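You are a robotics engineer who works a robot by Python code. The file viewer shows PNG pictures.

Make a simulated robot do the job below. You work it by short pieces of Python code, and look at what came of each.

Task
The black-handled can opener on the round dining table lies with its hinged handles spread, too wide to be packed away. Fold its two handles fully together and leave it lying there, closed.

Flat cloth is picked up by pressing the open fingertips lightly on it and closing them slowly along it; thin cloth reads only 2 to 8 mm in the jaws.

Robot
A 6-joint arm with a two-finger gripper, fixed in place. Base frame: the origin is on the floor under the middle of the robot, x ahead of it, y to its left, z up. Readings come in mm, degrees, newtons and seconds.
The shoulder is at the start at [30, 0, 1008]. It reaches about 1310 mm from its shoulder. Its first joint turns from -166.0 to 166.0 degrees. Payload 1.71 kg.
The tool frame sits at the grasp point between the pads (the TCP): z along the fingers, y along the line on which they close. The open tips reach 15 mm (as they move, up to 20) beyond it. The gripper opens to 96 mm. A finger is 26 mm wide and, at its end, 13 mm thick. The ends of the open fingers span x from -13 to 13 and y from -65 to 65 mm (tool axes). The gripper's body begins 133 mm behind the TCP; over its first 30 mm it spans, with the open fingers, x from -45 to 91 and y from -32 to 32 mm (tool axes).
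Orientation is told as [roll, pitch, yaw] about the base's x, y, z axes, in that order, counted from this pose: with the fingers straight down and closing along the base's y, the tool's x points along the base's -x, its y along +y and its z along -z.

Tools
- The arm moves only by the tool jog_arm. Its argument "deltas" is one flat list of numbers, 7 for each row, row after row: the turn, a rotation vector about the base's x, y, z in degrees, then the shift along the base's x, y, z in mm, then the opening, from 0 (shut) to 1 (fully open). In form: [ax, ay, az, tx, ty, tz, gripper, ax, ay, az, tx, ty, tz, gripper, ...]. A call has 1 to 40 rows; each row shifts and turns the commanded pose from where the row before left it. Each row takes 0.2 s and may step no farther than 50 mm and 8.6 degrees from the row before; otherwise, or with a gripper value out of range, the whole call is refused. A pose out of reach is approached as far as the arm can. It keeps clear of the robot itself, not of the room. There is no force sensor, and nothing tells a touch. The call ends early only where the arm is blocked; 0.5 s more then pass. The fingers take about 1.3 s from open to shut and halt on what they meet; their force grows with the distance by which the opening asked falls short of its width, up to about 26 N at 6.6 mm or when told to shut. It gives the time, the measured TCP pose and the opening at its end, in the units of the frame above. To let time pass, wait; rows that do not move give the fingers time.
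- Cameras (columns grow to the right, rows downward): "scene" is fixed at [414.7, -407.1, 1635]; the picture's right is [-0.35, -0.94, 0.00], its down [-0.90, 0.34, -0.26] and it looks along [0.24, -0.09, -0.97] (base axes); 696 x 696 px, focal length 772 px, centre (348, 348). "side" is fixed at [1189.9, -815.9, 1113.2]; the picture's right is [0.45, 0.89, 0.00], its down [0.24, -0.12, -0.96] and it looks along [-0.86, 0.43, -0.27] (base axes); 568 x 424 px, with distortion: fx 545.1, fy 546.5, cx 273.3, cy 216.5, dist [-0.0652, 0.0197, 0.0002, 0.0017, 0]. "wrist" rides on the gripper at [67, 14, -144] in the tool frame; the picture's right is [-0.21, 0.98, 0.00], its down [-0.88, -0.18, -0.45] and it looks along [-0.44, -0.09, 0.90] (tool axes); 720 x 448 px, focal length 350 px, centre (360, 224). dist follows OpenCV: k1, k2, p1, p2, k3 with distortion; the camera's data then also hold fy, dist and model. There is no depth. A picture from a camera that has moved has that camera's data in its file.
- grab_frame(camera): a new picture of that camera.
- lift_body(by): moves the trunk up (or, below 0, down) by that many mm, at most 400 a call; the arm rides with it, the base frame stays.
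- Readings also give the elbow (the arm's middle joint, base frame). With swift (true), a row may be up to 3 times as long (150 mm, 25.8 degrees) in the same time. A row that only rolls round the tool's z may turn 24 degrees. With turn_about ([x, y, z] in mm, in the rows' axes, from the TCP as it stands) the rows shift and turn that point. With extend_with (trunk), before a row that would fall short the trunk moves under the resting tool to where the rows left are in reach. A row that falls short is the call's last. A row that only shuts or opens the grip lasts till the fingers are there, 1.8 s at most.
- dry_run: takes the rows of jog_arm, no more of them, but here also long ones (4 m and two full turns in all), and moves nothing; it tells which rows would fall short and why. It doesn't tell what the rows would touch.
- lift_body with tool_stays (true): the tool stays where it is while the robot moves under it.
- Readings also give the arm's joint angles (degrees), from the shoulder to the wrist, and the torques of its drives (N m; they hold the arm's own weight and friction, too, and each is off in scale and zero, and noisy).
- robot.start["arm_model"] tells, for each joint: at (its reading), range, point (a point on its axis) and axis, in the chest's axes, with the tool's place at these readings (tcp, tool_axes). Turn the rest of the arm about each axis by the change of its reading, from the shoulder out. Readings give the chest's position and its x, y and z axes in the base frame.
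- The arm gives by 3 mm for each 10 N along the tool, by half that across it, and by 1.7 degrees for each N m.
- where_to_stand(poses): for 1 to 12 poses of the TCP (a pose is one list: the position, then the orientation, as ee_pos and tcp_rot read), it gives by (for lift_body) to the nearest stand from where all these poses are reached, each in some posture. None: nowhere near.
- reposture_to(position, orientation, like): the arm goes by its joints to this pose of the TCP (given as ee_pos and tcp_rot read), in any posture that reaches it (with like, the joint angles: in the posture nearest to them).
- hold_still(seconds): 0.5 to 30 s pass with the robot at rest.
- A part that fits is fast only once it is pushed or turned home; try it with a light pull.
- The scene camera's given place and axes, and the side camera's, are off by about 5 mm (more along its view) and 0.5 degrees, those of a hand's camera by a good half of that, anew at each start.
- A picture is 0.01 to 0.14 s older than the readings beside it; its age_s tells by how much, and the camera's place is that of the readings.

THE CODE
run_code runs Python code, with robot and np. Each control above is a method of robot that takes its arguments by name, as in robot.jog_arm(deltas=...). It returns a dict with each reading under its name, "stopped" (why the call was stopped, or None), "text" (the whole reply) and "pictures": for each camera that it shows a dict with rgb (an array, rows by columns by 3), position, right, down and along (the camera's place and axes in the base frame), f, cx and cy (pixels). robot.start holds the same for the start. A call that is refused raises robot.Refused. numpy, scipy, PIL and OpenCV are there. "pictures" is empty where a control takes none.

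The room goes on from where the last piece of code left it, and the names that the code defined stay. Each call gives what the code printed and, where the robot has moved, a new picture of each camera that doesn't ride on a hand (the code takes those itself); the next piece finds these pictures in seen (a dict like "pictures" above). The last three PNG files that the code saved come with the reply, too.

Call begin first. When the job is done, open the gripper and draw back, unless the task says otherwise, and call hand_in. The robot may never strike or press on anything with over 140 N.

Request:
begin()

```text
The code runs in /workdir/runs/start0.
time: 0.0
ee_pos: [575.3, -240.5, 1055.4]
tcp_rot: [-0.1, 0.0, 0.0]
width: 95.8
joint angles: [24.7, 6.6, 0.0, 114.1, 0.3, 89.2, -24.7]
joint torques: [0.45, -20.07, -0.95, -19.46, 0.03, -0.08, 0.25]
elbow: [81.5, -24.2, 1502.2]
trunk travel left (down, up): [-175.0, 215.0]
chest position: [15.4, -0.5, 1009.4]
chest axes: [[0.9999, 0.0002, -0.0156], [-0.0002, 1.0, 0.0], [0.0156, 0.0, 0.9999]]
at 0 s; pictures: scene, side
```

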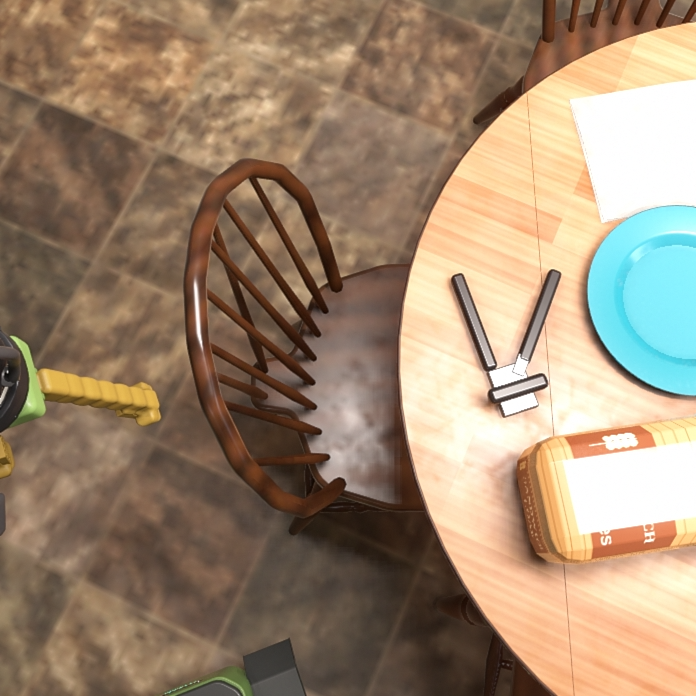

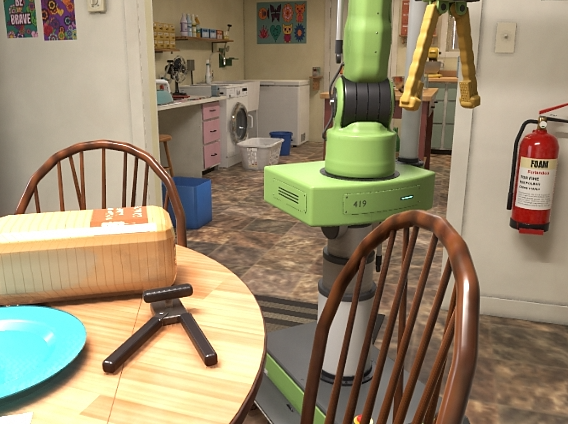

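```python
from PIL import Image
print(robot.start.keys())
print(robot.start['arm_model'])
print(robot.start['text'])
P=robot.start['pictures']
for k,v in P.items():
    print(k,{a:(b if a!='rgb' else b.shape) for a,b in v.items()})
def crop(p,box,s,name):
    im=Image.fromarray(p['rgb']).crop(box); im=im.resize((im.width*s,im.height*s),Image.LANCZOS); im.save(name)
crop(P['scene'],(420,240,620,450),5,'a.png')
crop(P['side'],(70,260,270,400),5,'b.png')
w=robot.grab_frame(camera='wrist')
print(w['text'])
Image.fromarray(w['pictures']['wrist']['rgb']).save('c.png')
```

```text
dict_keys(['stopped', 'text', 'time', 'ee_pos', 'tcp_rot', 'width', 'joint angles', 'joint torques', 'elbow', 'trunk travel left (down, up)', 'chest position', 'chest axes', 'pictures', 'arm_model'])
{'at': [24.65, 6.55, 0.0, 114.06, 0.32, 89.23, -24.66], 'range': [[-164.0, 164.0], [-52.0, 84.0], [0.0, 0.0], [28.0, 167.0], [-164.0, 164.0], [-115.0, 115.0], [-172.0, 172.0]], 'point': [[17.0, 0.0, -177.4], [14.2, 0.0, 0.6], [27.4, -7.1, 149.6], [58.2, -23.7, 497.3], [443.5, -199.3, 315.5], [534.4, -241.0, 316.9], [536.4, -241.0, 251.9]], 'axis': [[0.0156, 0.0, -0.9999], [0.0, 0.0, 0.0], [0.0, 0.0, 0.0], [0.0, 0.0, 0.0], [0.9088, -0.4171, 0.0142], [0.417, 0.9088, 0.0121], [0.0302, -0.0006, -0.9996]], 'slides': [False, False, False, False, False, False, False], 'tcp': [542.0, -241.1, 65.0], 'tool_axes': [[-0.9996, -0.0001, -0.0302], [-0.0001, 1.0, -0.0006], [0.0302, -0.0006, -0.9996]]}
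time: 0.0
ee_pos: [575.3, -240.5, 1055.4]
tcp_rot: [-0.1, 0.0, 0.0]
width: 95.8
joint angles: [24.7, 6.6, 0.0, 114.1, 0.3, 89.2, -24.7]
joint torques: [0.45, -20.07, -0.95, -19.46, 0.03, -0.08, 0.25]
elbow: [81.5, -24.2, 1502.2]
trunk travel left (down, up): [-175.0, 215.0]
chest position: [15.4, -0.5, 1009.4]
chest axes: [[0.9999, 0.0002, -0.0156], [-0.0002, 1.0, 0.0], [0.0156, 0.0, 0.9999]]
scene {'position': array([ 414.7, -407.1, 1635. ]), 'right': array([-0.354 , -0.9353,  0.    ]), 'down': array([-0.9029,  0.3417, -0.2609]), 'along': array([ 0.244 , -0.0923, -0.9654]), 'f': 772.2, 'cx': 348.0, 'cy': 348.0, 'age_s': 0.085, 'rgb': (696, 696, 3)}
wrist {'position': array([ 508. , -225.4, 1199.7]), 'right': array([ 0.2063,  0.9785, -0.0013]), 'down': array([ 0.8769, -0.1844,  0.444 ]), 'along': array([ 0.4341, -0.0927, -0.8961]), 'f': 350.0, 'cx': 360.0, 'cy': 224.0, 'age_s': 0.022, 'rgb': (448, 720, 3)}
side {'position': array([1189.9, -815.9, 1113.2]), 'right': array([0.45 , 0.893, 0.   ]), 'down': array([ 0.2447, -0.1233, -0.9617]), 'along': array([-0.8589,  0.4328, -0.274 ]), 'f': 545.1, 'cx': 273.3, 'cy': 216.5, 'fy': 546.5, 'dist': array([-0.0652,  0.0197,  0.0002,  0.0017,  0.    ]), 'model': 'radial', 'age_s': 0.06, 'rgb': (424, 568, 3)}
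taken
at 0 s; pictures: a.png, b.png, c.png
```

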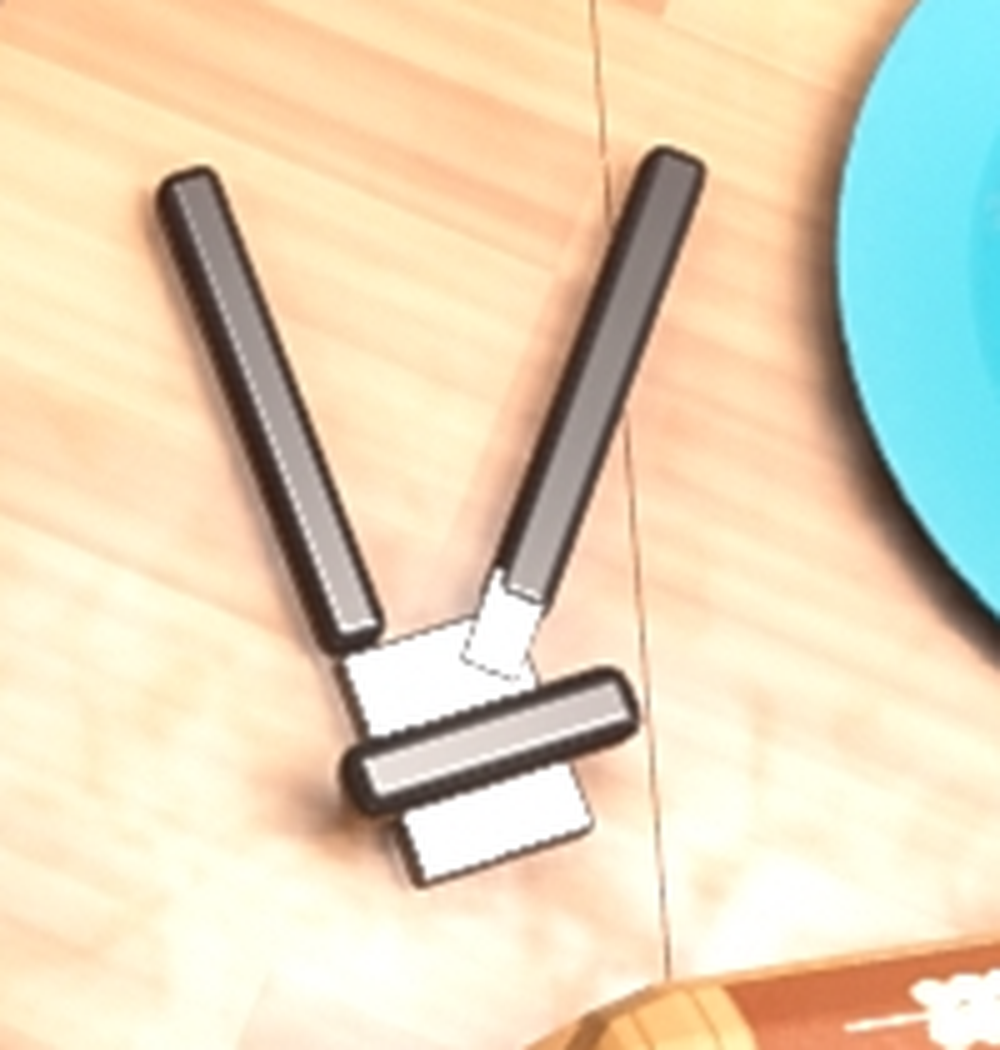

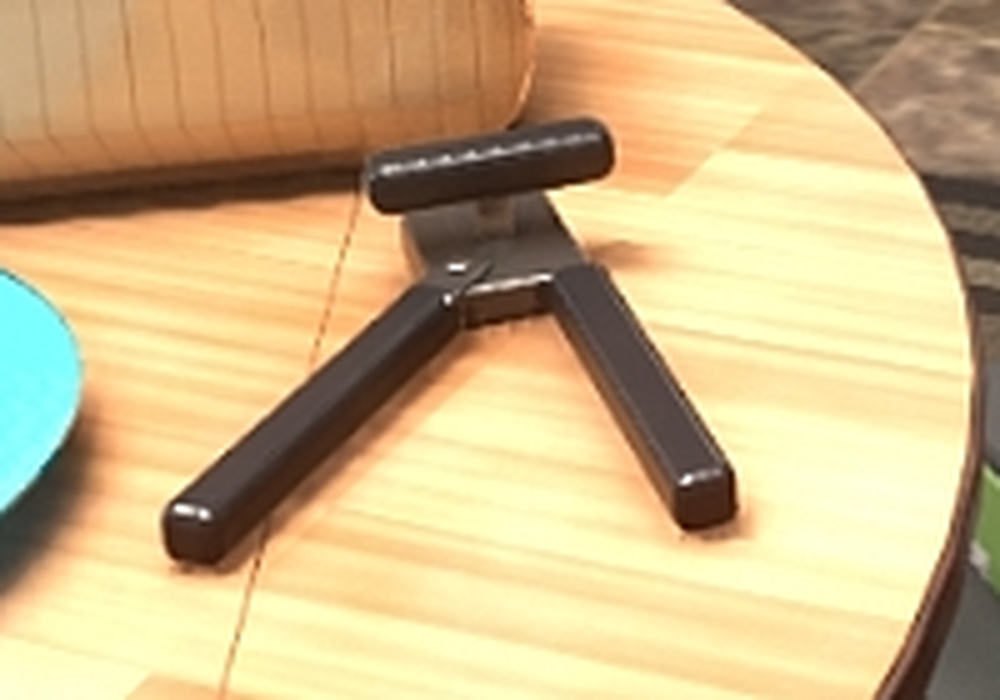

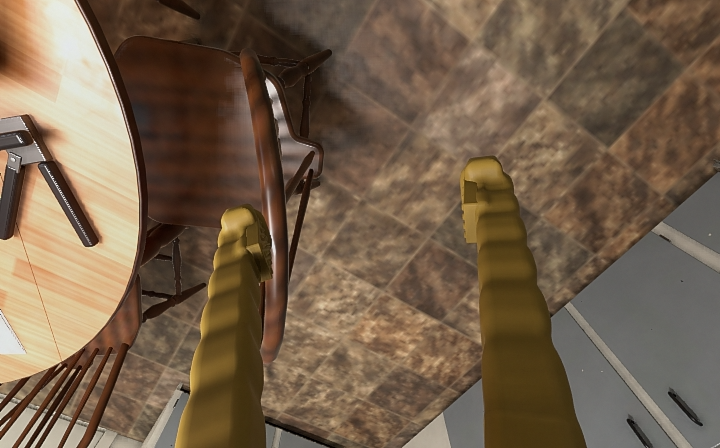

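```python
import cv2
def ray(p,u,v):
    if 'dist' in p:
        K=np.array([[p['f'],0,p['cx']],[0,p.get('fy',p['f']),p['cy']],[0,0,1]])
        x,y=cv2.undistortPoints(np.array([[[u,v]]],float),K,np.array(p['dist']))[0,0]
    else:
        x,y=(u-p['cx'])/p['f'],(v-p['cy'])/p['f']
    d=x*np.array(p['right'])+y*np.array(p['down'])+np.array(p['along'])
    return np.array(p['position'],float),d/np.linalg.norm(d)
def tri(*obs):
    A=np.zeros((3,3));b=np.zeros(3);rs=[ray(*o) for o in obs]
    for o,d in rs:
        M=np.eye(3)-np.outer(d,d);A+=M;b+=M@o
    X=np.linalg.solve(A,b)
    return X.round(1),[round(float(np.linalg.norm(np.cross(X-o,d))),1) for o,d in rs]
def onz(p,u,v,z):
    o,d=ray(p,u,v);return (o+d*(z-o[2])/d[2]).round(1)
def proj(p,X):
    d=np.array(X,float)-p['position'];c=np.array([d@p['right'],d@p['down'],d@p['along']])
    if 'dist' in p:
        K=np.array([[p['f'],0,p['cx']],[0,p.get('fy',p['f']),p['cy']],[0,0,1]])
        return cv2.projectPoints(c[None],np.zeros(3),np.zeros(3),K,np.array(p['dist']))[0][0,0]
    return np.array([p['cx']+p['f']*c[0]/c[2],p['cy']+p['f']*c[1]/c[2]])
S,D,W=P['scene'],P['side'],P['wrist']
print('fixed end',tri((S,457.6,276),(D,210.6,355)),tri((S,457.6,276),(D,210.6,355),(W,91,243)))
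print('mov end',tri((S,555,271.5),(D,108,362)))
print('fixed root',tri((S,491.5,366),(D,185.5,314)))
print('hinge',tri((S,520,369),(D,161.5,313.5)))
print('knob',tri((S,493,396),(D,190,286)),tri((S,545,380),(D,146,293)))
for z in (750,):
  print(onz(S,457.6,276,z))
print('chair top', tri((S,196,315),(D,417,213)))
```

```text
fixed end (array([ 664.4, -634.3,  792.9]), [2.8, 2.8]) (array([ 662.6, -632.9,  789.6]), [5.0, 2.5, 3.9])
mov end (array([ 628.9, -742.5,  793.2]), [2.3, 2.3])
fixed root (array([ 551.8, -627.7,  793.6]), [3.1, 3.1])
hinge (array([ 537.2, -656.1,  794.1]), [3.0, 3.0])
knob (array([ 517.1, -609.3,  816.8]), [3.5, 3.5]) (array([ 513.1, -669.4,  816.6]), [3.2, 3.2])
[ 676.1 -648.7  750. ]
chair top (array([ 675.4, -350.4,  927.4]), [0.7, 0.7])
at 0 s; pictures: none, as the robot has not moved
```

```python
from scipy.spatial.transform import Rotation as R
st=dict(pos=np.array(robot.start['ee_pos'],float),rot=R.from_euler('xyz',robot.start['tcp_rot'],degrees=True),g=1.0)
def rows_to(pos,rpy=None,g=None,step=35,astep=6,n=None):
    pos=np.array(pos,float)
    rot=st['rot'] if rpy is None else R.from_euler('xyz',rpy,degrees=True)
    g=st['g'] if g is None else g
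    rv=(rot*st['rot'].inv()).as_rotvec(degrees=True); d=pos-st['pos']
    if n is None: n=max(1,int(np.ceil(max(np.linalg.norm(d)/step,np.linalg.norm(rv)/astep))))
    rows=[]
    for i in range(n): rows+=list(rv/n)+list(d/n)+[st['g']+(g-st['g'])*(i+1)/n]
    return [float(x) for x in rows],pos,rot,g
def go(pos,rpy=None,g=None,**k):
    rows,pos,rot,g=rows_to(pos,rpy,g,**k)
    r=robot.jog_arm(deltas=rows)
    st.update(pos=pos,rot=rot,g=g)
    print(r['stopped'],r['ee_pos'],r['tcp_rot'],r['width'],r['joint torques'])
    return r
def wr(name):
    p=robot.grab_frame(camera='wrist')['pictures']['wrist']
    im=Image.fromarray(p['rgb']); im.resize((1440,896),Image.LANCZOS).save(name); return p
print(robot.dry_run(deltas=[0,0,-20,15,-420,0,1, 0,0,0,0,0,-275,1])['text'])
go([590,-660,1055],[0,0,-20])
W1=wr('a.png')
go([590,-660,900])
W2=wr('b.png')
```

```text
every row is in reach
None [588.5, -661.2, 1054.3] [0.0, 0.2, -19.8] 95.8 [0.62, -38.88, -0.68, -20.65, 0.0, -0.12, 0.33]
None [588.8, -662.4, 903.9] [0.0, 0.2, -19.8] 95.8 [0.89, -38.36, -0.76, -18.98, -0.09, -0.13, 0.29]
at 5 s; pictures: scene, side, a.png, b.png
```

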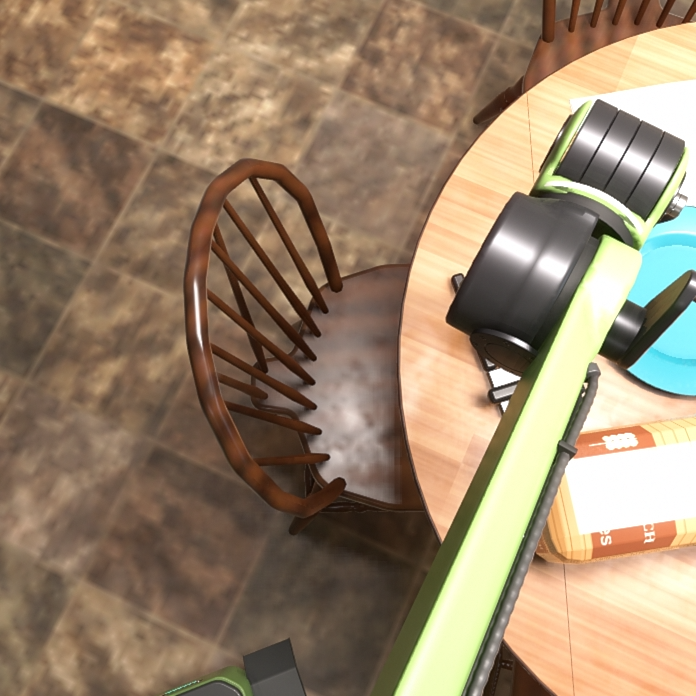

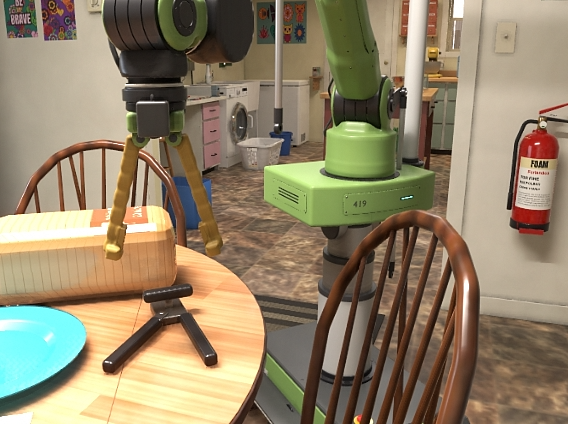

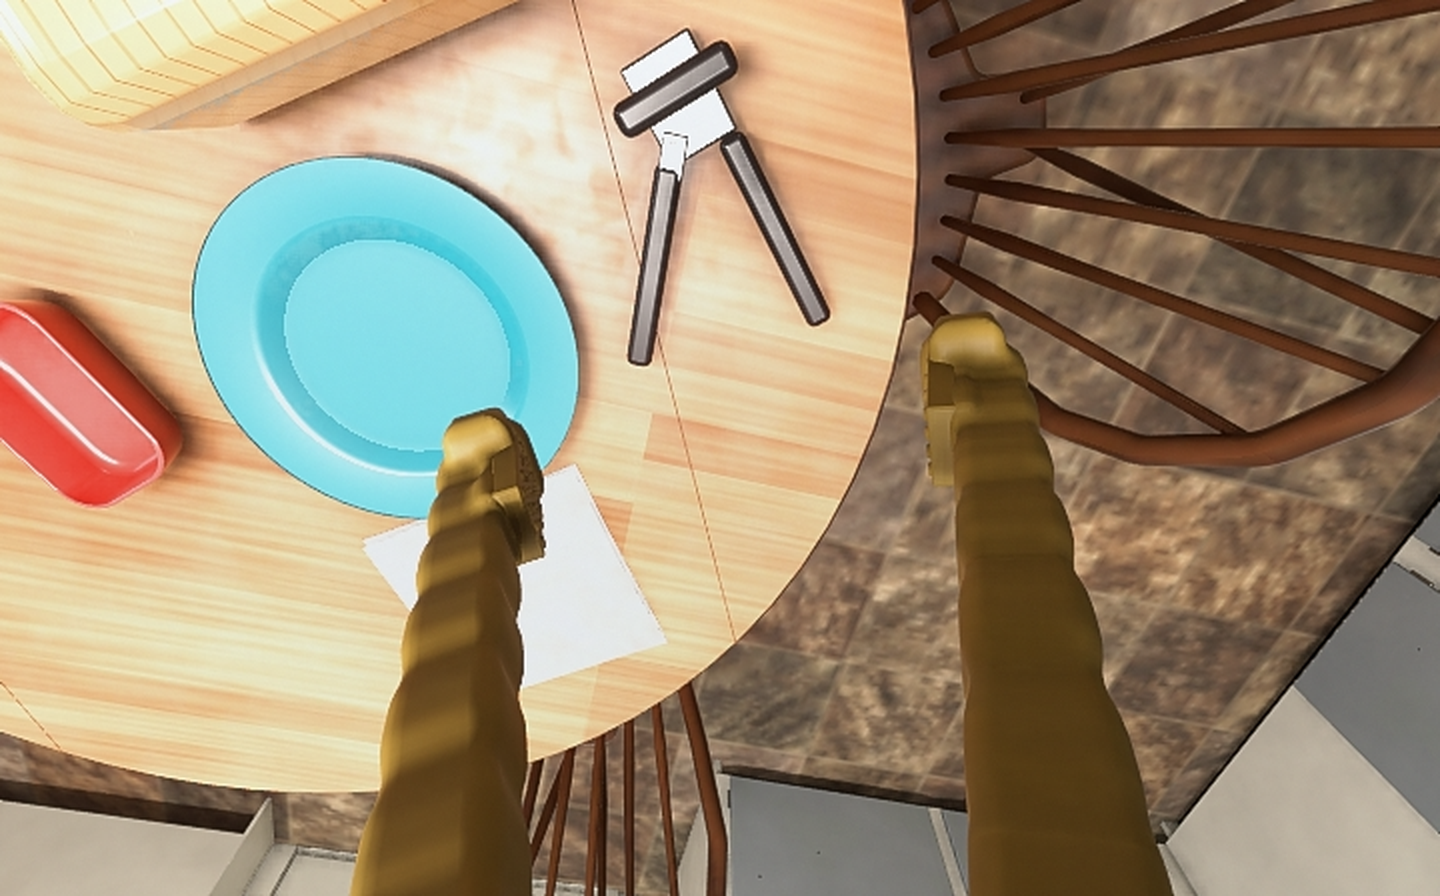

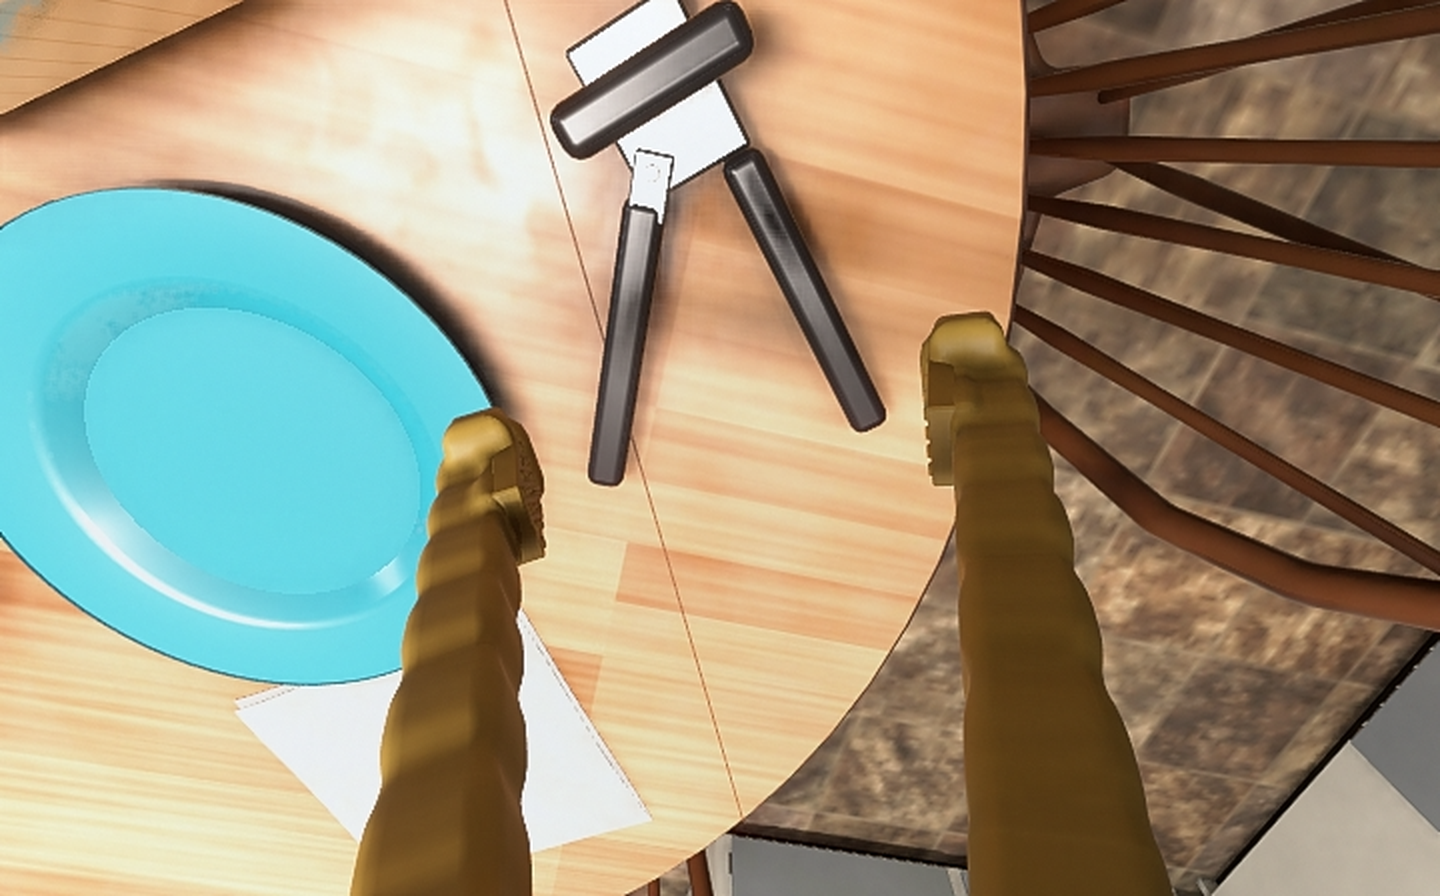

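```python
go([560,-600,900])
W3=wr('a.png')
go([540,-700,930])
W4=wr('b.png')
```

```text
None [559.9, -602.7, 901.1] [-0.1, 0.1, -19.8] 95.8 [1.34, -36.82, -0.36, -18.18, 0.07, -0.13, 0.3]
None [539.7, -700.8, 931.7] [0.2, 0.4, -19.7] 95.8 [0.95, -40.25, -0.95, -18.98, -0.05, -0.07, 0.3]
at 7 s; pictures: scene, side, a.png, b.png
```

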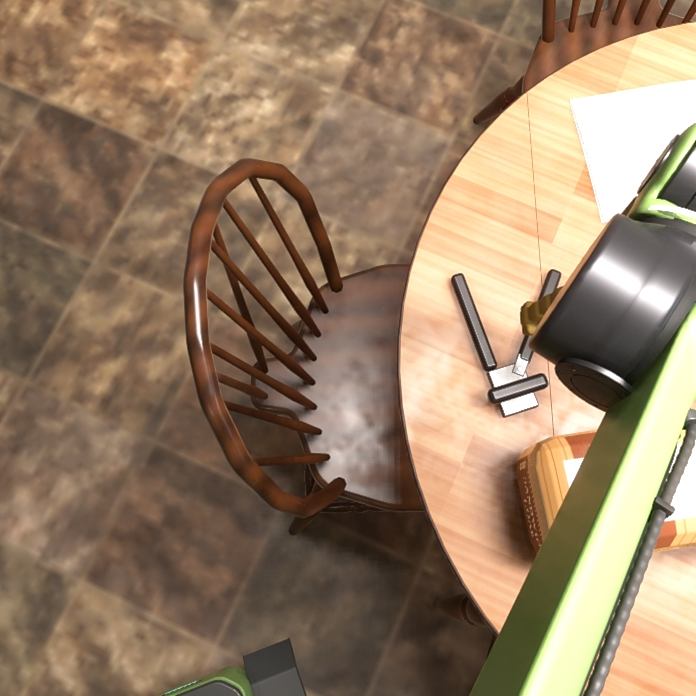

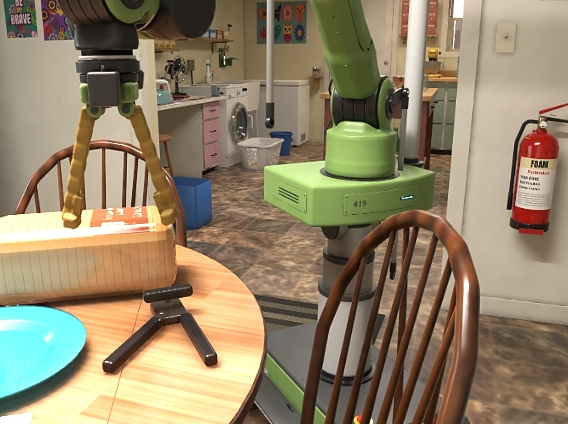

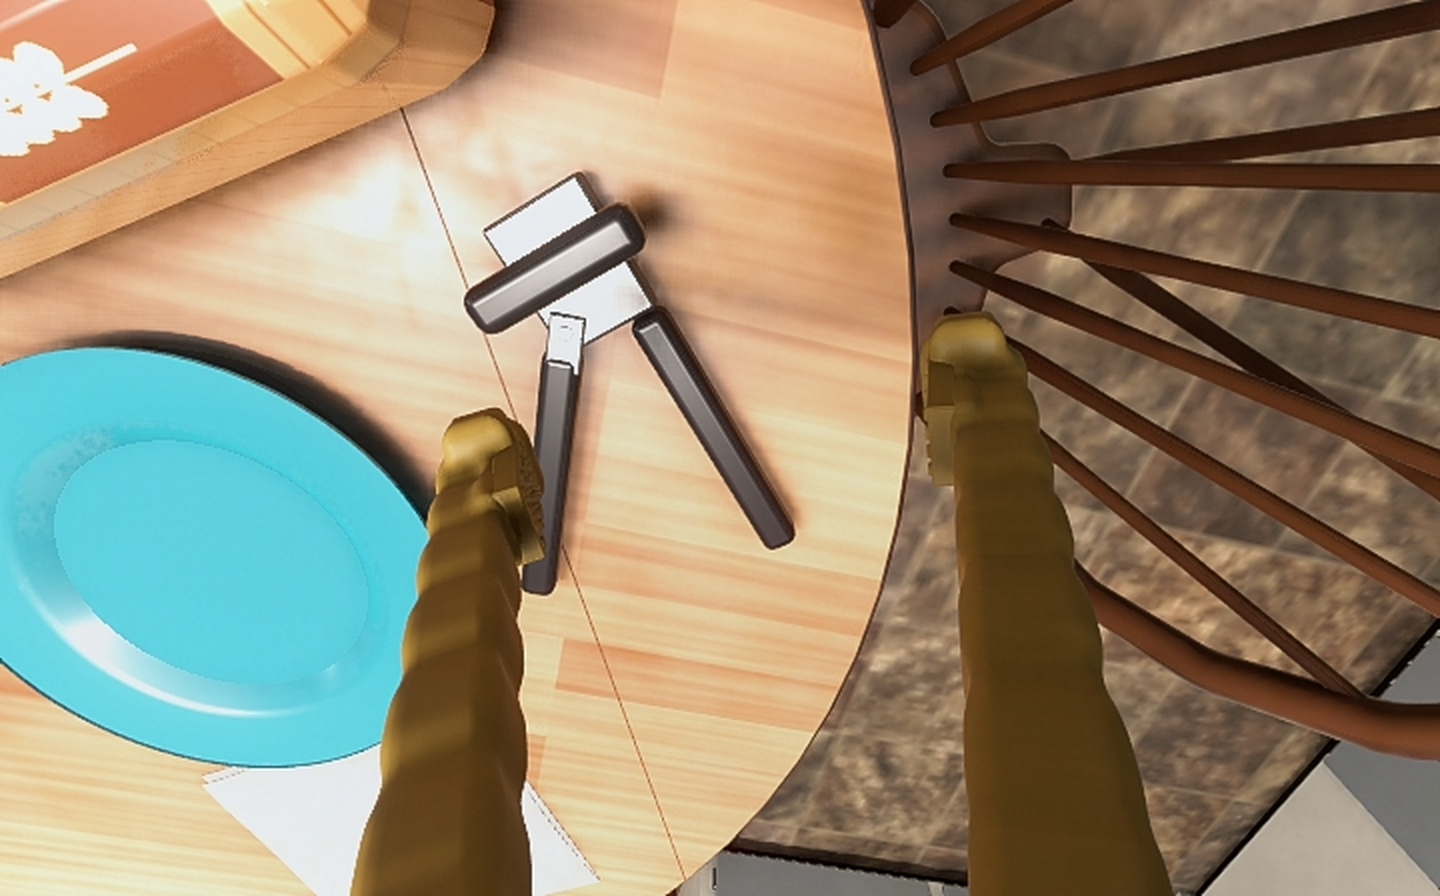

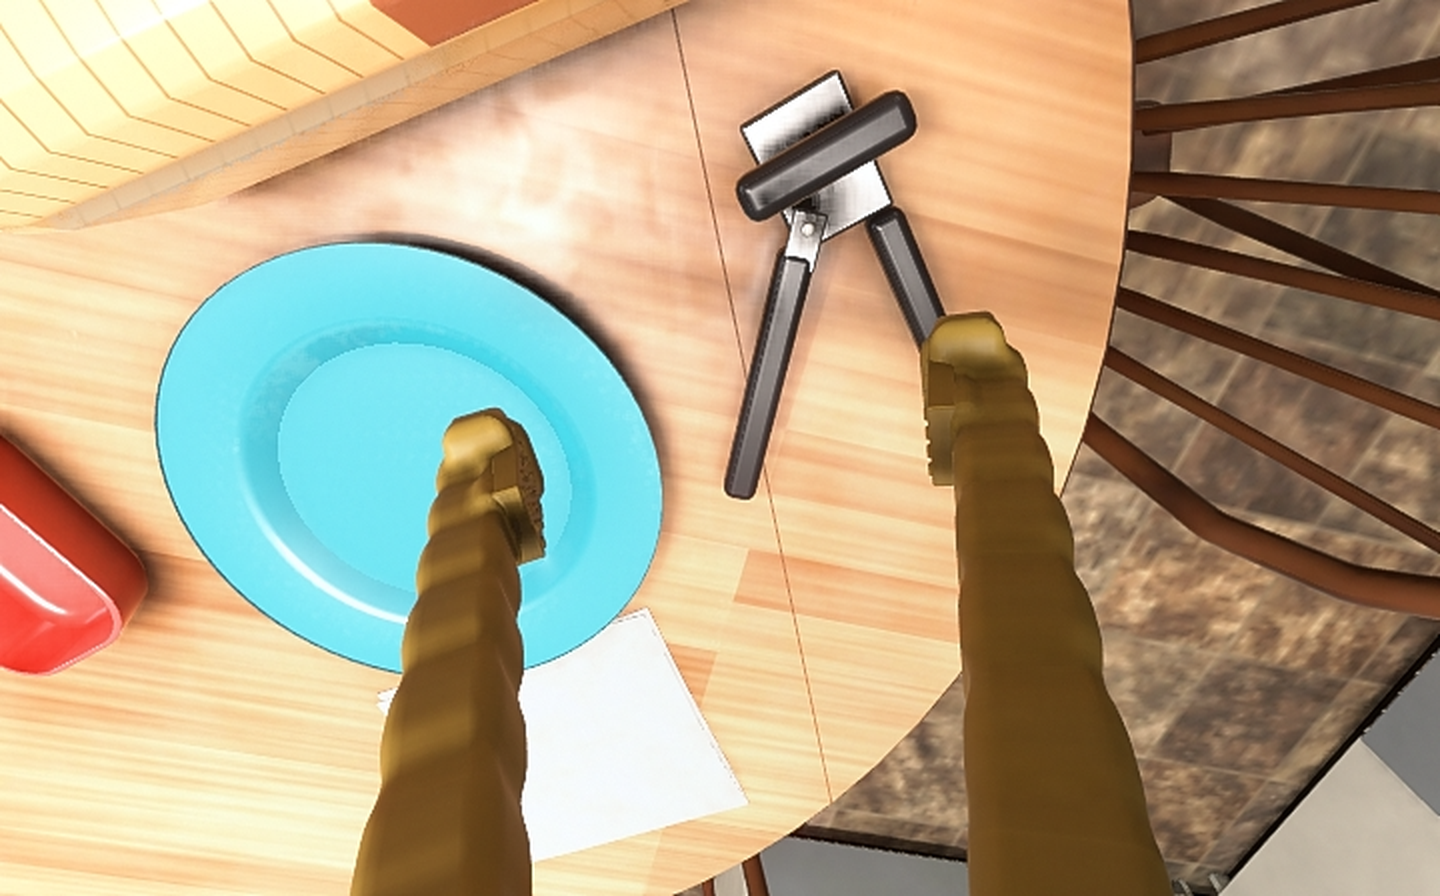

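```python
def o2(p,u,v): return (p,(u+.5)/2-.5,(v+.5)/2-.5)
print('table patch corner',tri(o2(W1,652,414),o2(W2,627,542),o2(W3,563,640),o2(W4,748,550)))
print('table patch corner2',tri(o2(W1,645,453),o2(W2,617,600),o2(W3,554,693),o2(W4,734,603)))
print('napkin corner',tri(o2(W1,666,642),o2(W2,651,819),o2(W3,599,879),o2(W4,748,803)))
print('head corner',tri(o2(W1,622,72),o2(W2,567,53),o2(W3,484,232),o2(W4,741,129)))
print('head corner2',tri(o2(W1,688,30),o2(W3,578,173),o2(W4,835,71)))
print('rivet',tri(o2(W2,654,173),o2(W4,808,229),o2(W3,565,333)))
print('mov root',tri(o2(W1,668,170),o2(W2,641,207),o2(W3,559,362),o2(W4,796,258)))
print('mov end',tri(o2(W1,639,363),o2(W2,604,483),o2(W3,538,593),o2(W4,740,497)))
print('fix end',tri(o2(W1,820,321),o2(W2,873,426),o2(W3,782,544)))
def ortho(p,z,x0=460,x1=700,y0=-800,y1=-560,s=4,name='a.png',grid=True):
    # image: up = +x, left = +y
    xs=x1-(np.arange(int((x1-x0)*s))+.5)/s; ys=y1-(np.arange(int((y1-y0)*s))+.5)/s
    X,Y=np.meshgrid(xs,ys,indexing='ij')
    d=np.stack([X,Y,np.full_like(X,z)],-1)-p['position']
    c=d@np.array([p['right'],p['down'],p['along']]).T
    u=p['cx']+p['f']*c[...,0]/c[...,2]; v=p['cy']+p['f']*c[...,1]/c[...,2]
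    im=cv2.remap(np.ascontiguousarray(p['rgb']),u.astype('f4'),v.astype('f4'),cv2.INTER_CUBIC)
    if grid:
        ov=im.copy()
        for x in range(int(np.ceil(x0/20))*20,x1+1,20):
            r=int((x1-x)*s);cv2.line(ov,(0,r),(im.shape[1],r),(0,120,255),1);cv2.putText(im,str(x),(2,r-2),0,.45,(0,0,200),1)
        for y in range(int(np.ceil(y0/20))*20,y1+1,20):
            r=int((y1-y)*s);cv2.line(ov,(r,0),(r,im.shape[0]),(0,120,255),1);cv2.putText(im,str(y),(r+2,12),0,.45,(0,0,200),1)
        im=cv2.addWeighted(im,.65,ov,.35,0)
    Image.fromarray(im).save(name); return im
_=ortho(W2,790,name='a.png');_=ortho(W3,790,name='b.png')
```

```text
table patch corner (array([ 666.9, -761.3,  770.2]), [0.7, 0.6, 1.0, 0.8])
table patch corner2 (array([ 685.6, -779.3,  780.7]), [2.1, 0.4, 1.6, 2.4])
napkin corner (array([ 835.4, -861.6,  770.5]), [1.1, 1.3, 1.8, 0.9])
head corner (array([ 491.9, -661.4,  779.3]), [0.7, 1.1, 0.5, 1.1])
head corner2 (array([ 493.9, -620.8,  772.7]), [0.3, 0.4, 0.7])
rivet (array([ 537.7, -657.7,  783.1]), [0.4, 0.7, 0.3])
mov root (array([ 545.2, -667.1,  783.4]), [0.7, 1.2, 0.8, 0.8])
mov end (array([ 629.8, -744.5,  784.4]), [1.0, 1.3, 1.4, 0.9])
fix end (array([ 666.2, -634.8,  782.7]), [1.0, 0.7, 1.0])
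at 7 s; pictures: a.png, b.png
```

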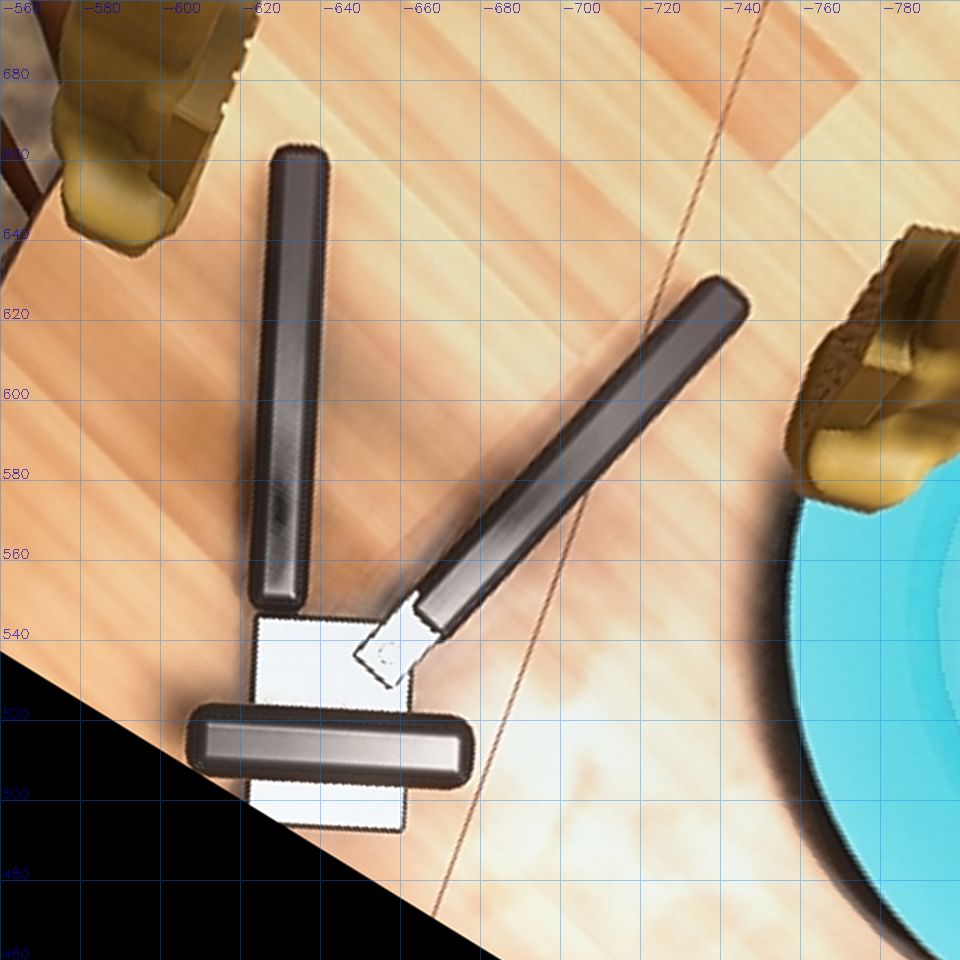

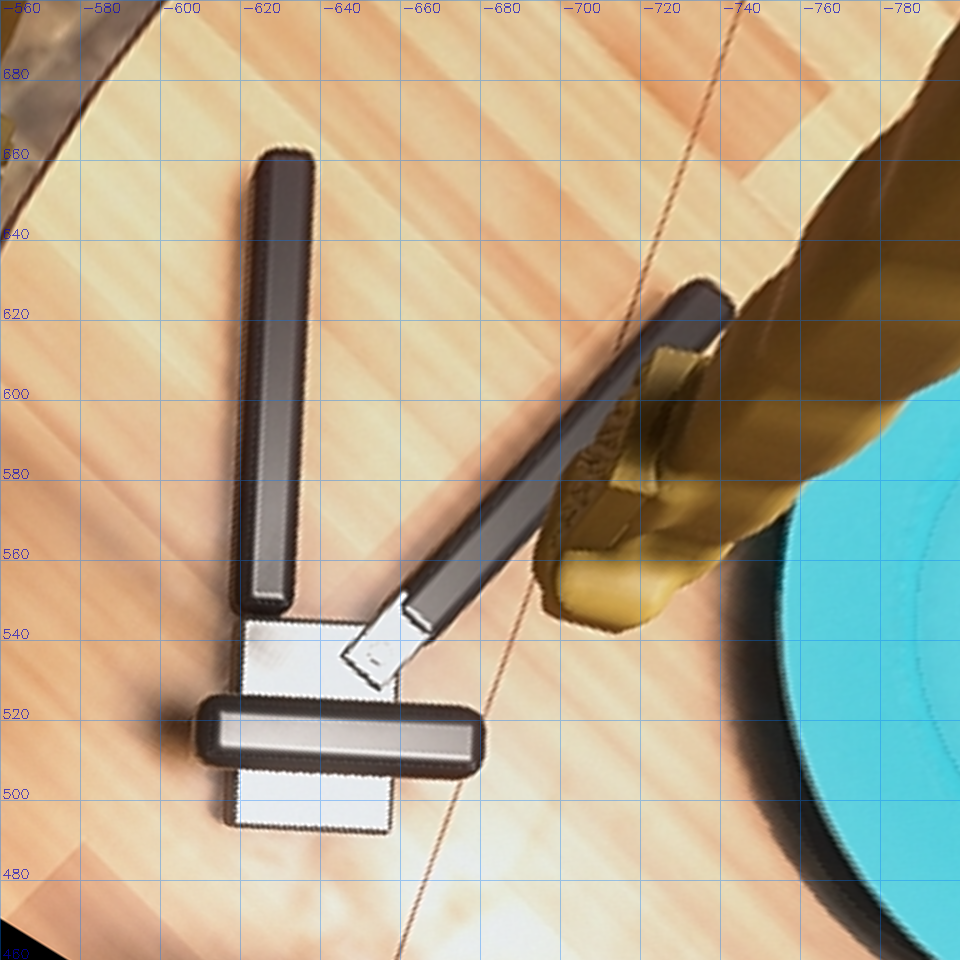

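```python
from scipy.optimize import least_squares
def orth(p,z,x0,x1,y0,y1,s=2):
    xs=x1-(np.arange(int((x1-x0)*s))+.5)/s; ys=y1-(np.arange(int((y1-y0)*s))+.5)/s
    X,Y=np.meshgrid(xs,ys,indexing='ij')
    d=np.stack([X,Y,np.full_like(X,z)],-1)-p['position']
    c=d@np.array([p['right'],p['down'],p['along']]).T
    u=p['cx']+p['f']*c[...,0]/c[...,2]; v=p['cy']+p['f']*c[...,1]/c[...,2]
    return cv2.remap(np.ascontiguousarray(p['rgb']),u.astype('f4'),v.astype('f4'),cv2.INTER_CUBIC)
ims=[]
for z in (762,768,774):
    ims.append(np.hstack([orth(p,z,600,740,-820,-660,2) for p in (W1,W2,W3,W4,S)]))
Image.fromarray(np.vstack(ims)).save('a.png')
# seam line on the table
seam={'W1':(W1,[(574,4),(735,640)]),'W2':(W2,[(506,3),(743,812)]),'W3':(W3,[(402,110),(683,876)]),'W4':(W4,[(673,10),(830,798)])}
for z in (760,765,770,775):
    out=[]
    for k,(p,pts) in seam.items():
        a,b=[onz(*o2(p,*q),z) for q in pts]
        out.append([round(float(a[1]+(x-a[0])*(b[1]-a[1])/(b[0]-a[0])),1) for x in (550,700)])
    print(z,out)
```

```text
760 [[-702.2, -757.1], [-704.1, -758.1], [-704.6, -758.9], [-701.5, -756.2]]
765 [[-701.3, -756.3], [-702.9, -756.9], [-702.5, -756.8], [-701.4, -756.1]]
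770 [[-700.5, -755.4], [-701.6, -755.6], [-700.3, -754.6], [-701.2, -755.9]]
775 [[-699.7, -754.6], [-700.4, -754.4], [-698.1, -752.5], [-701.0, -755.7]]
at 7 s; pictures: a.png
```

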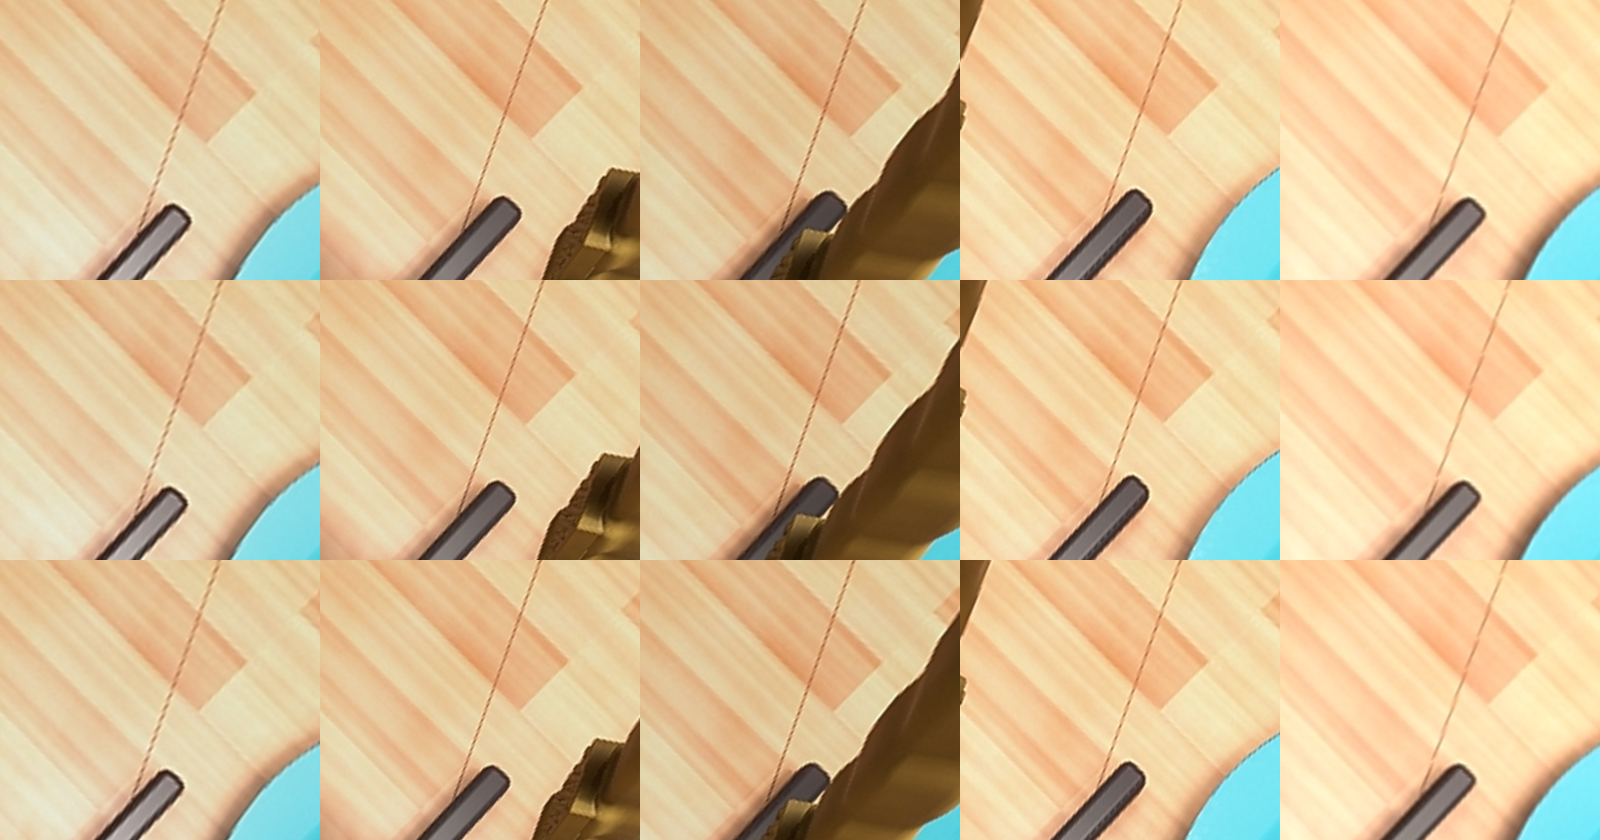

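```python
go([578,-659,900],[0,0,-22.5])
go([578,-659,815],step=20)
r=robot.hold_still(seconds=0.5);print(r['ee_pos'],r['tcp_rot'])
W5=wr('a.png')
_=ortho(W5,785,name='b.png')
def side(name,box=(70,240,270,400),s=5):
    p=robot.grab_frame(camera='side')['pictures']['side'];crop(p,box,s,name);return p
D5=side('c.png')
```

```text
None [575.1, -660.8, 900.8] [-0.1, 0.2, -22.6] 95.8 [0.16, -38.63, -0.86, -19.34, 0.04, 0.0, 0.26]
None [574.9, -656.9, 817.0] [0.0, 0.1, -22.5] 95.8 [0.62, -40.39, -0.5, -17.39, 0.11, -0.05, 0.29]
[574.7, -657.3, 816.9] [0.1, 0.1, -22.5]
at 10 s; pictures: scene, side, a.png, b.png, c.png
```

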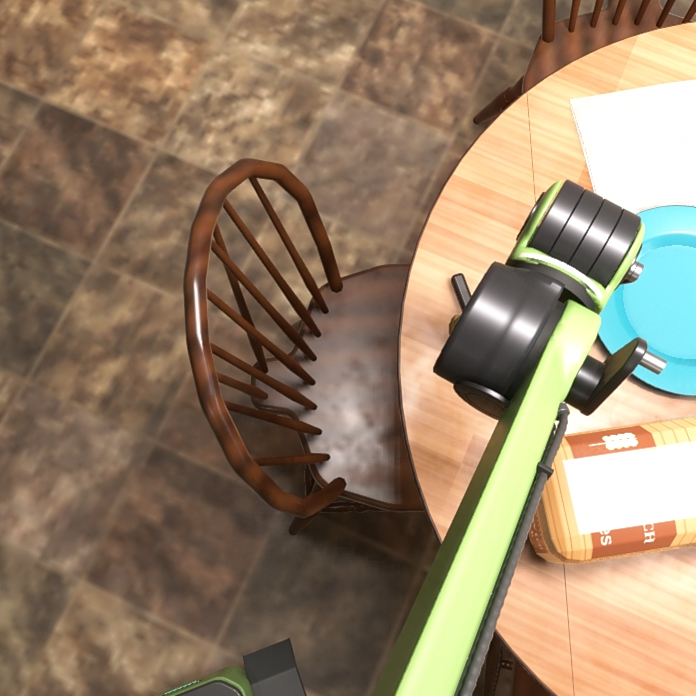

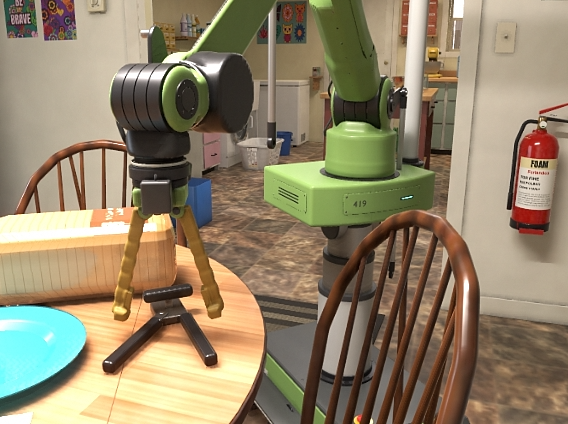

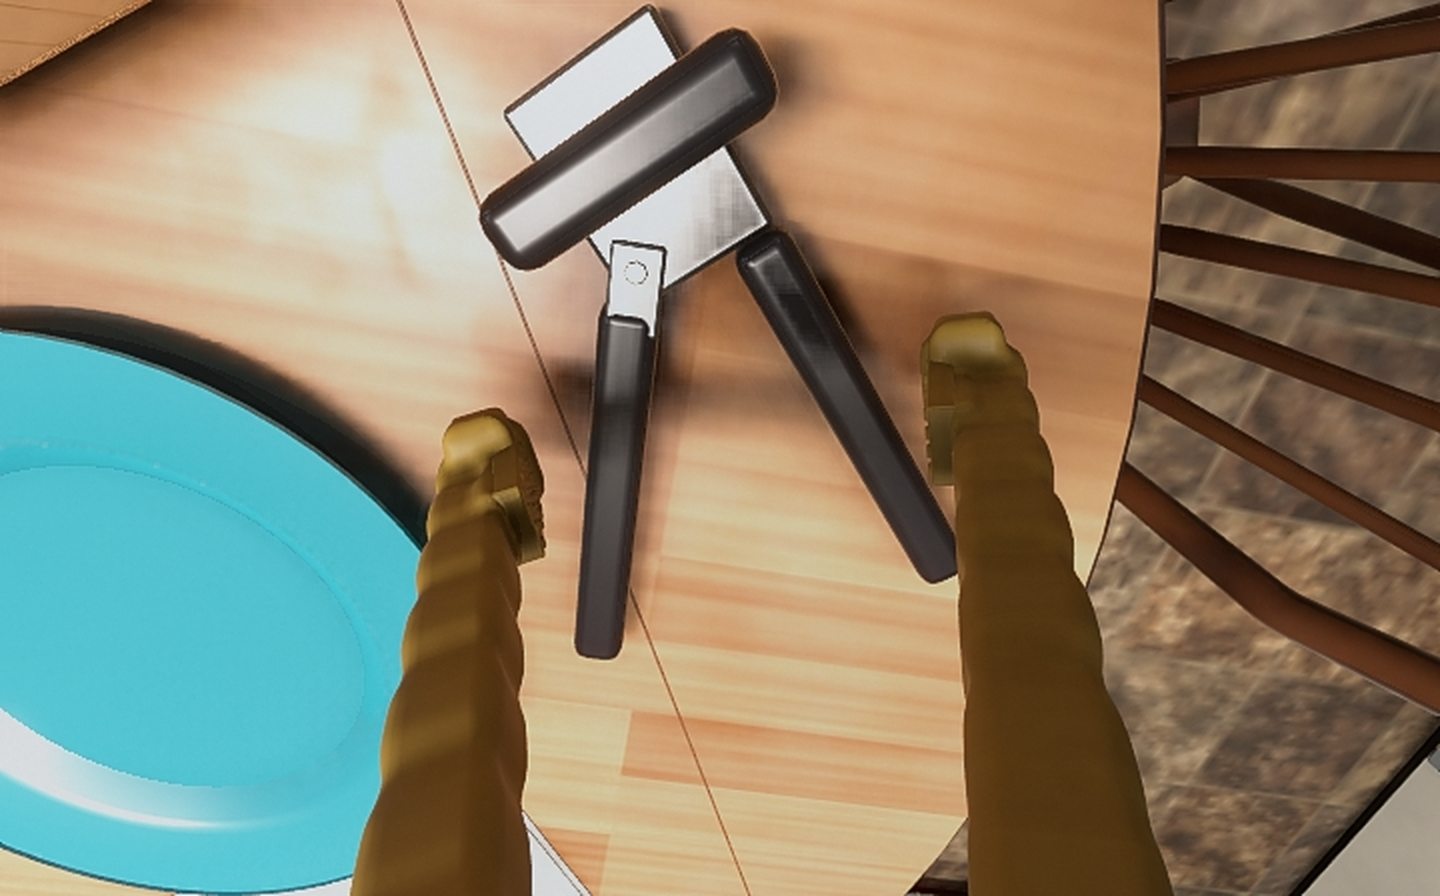

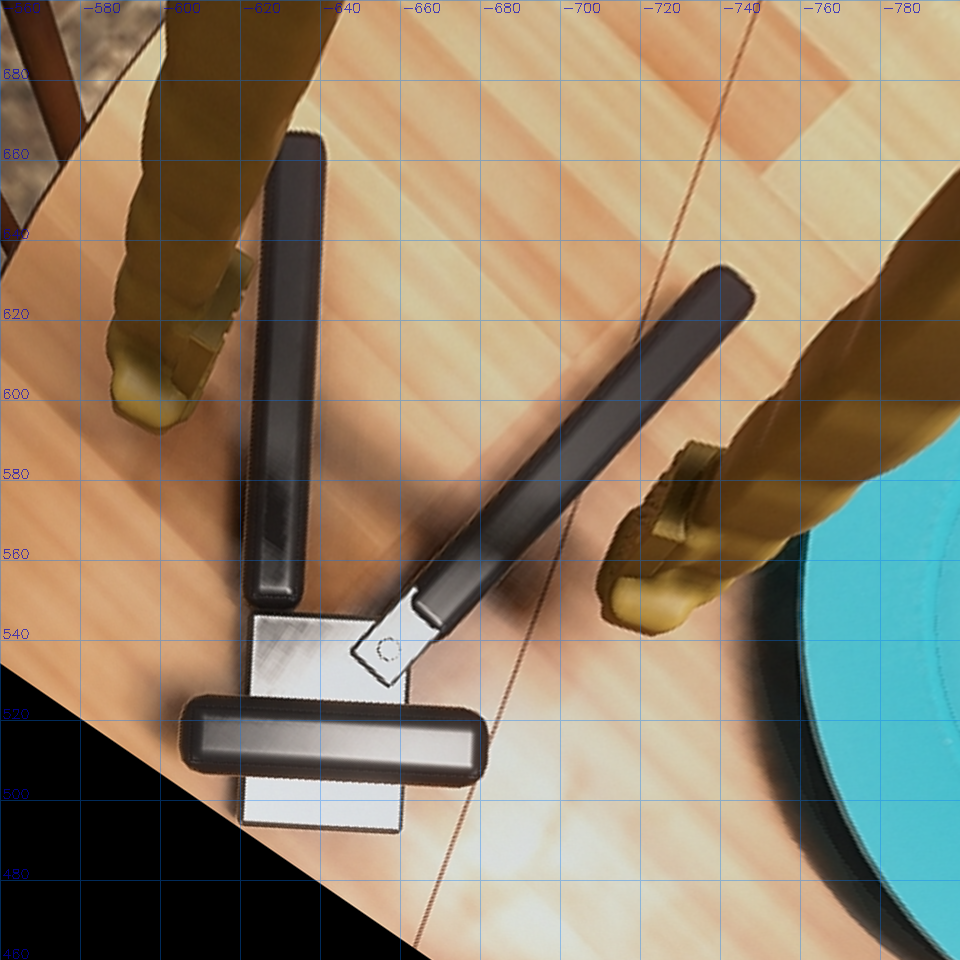

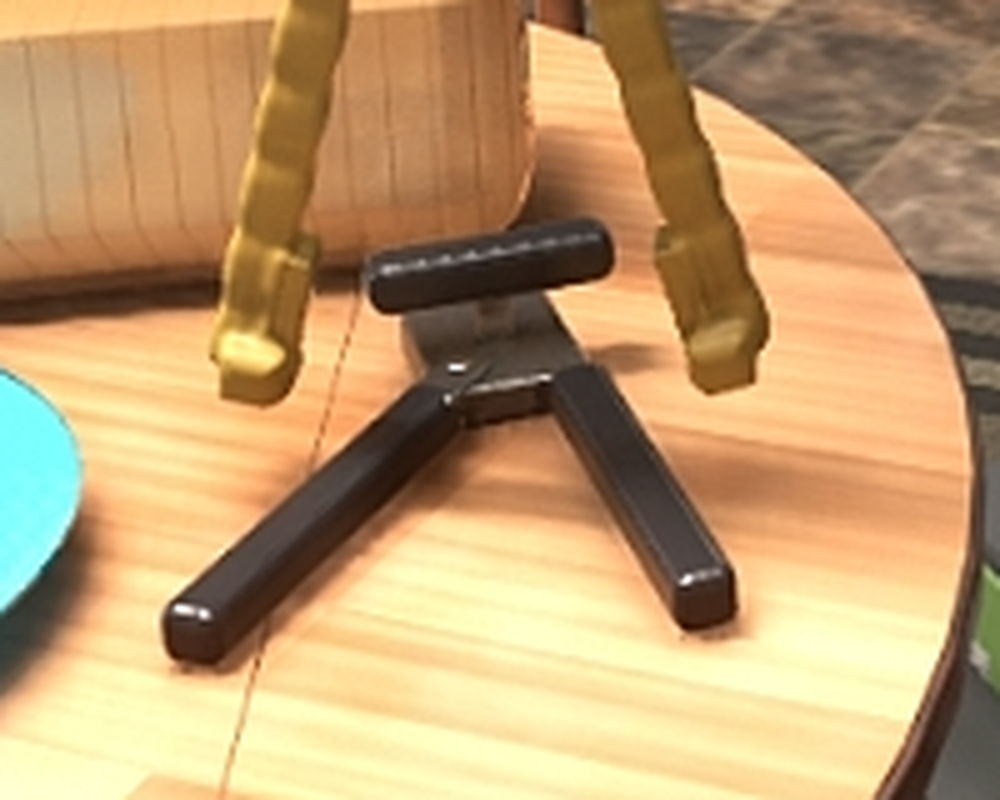

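```python
go([580,-660.5,800],step=6)
r=go([580,-660.5,790],step=4)
r=robot.hold_still(seconds=0.5);print(r['ee_pos'],r['tcp_rot'],r['joint torques'])
W6=wr('a.png')
D6=side('c.png')
```

```text
None [578.4, -660.8, 800.4] [0.1, 0.2, -22.5] 95.8 [0.8, -41.06, -1.09, -17.49, 0.01, -0.09, 0.28]
None [578.6, -662.6, 791.7] [0.1, 0.2, -22.5] 95.8 [0.98, -40.68, -0.76, -18.23, -0.06, -0.07, 0.26]
[578.5, -662.5, 791.9] [0.1, 0.1, -22.5] [1.03, -41.03, -0.48, -17.16, 0.07, -0.09, 0.23]
at 12 s; pictures: scene, side, a.png, c.png
```

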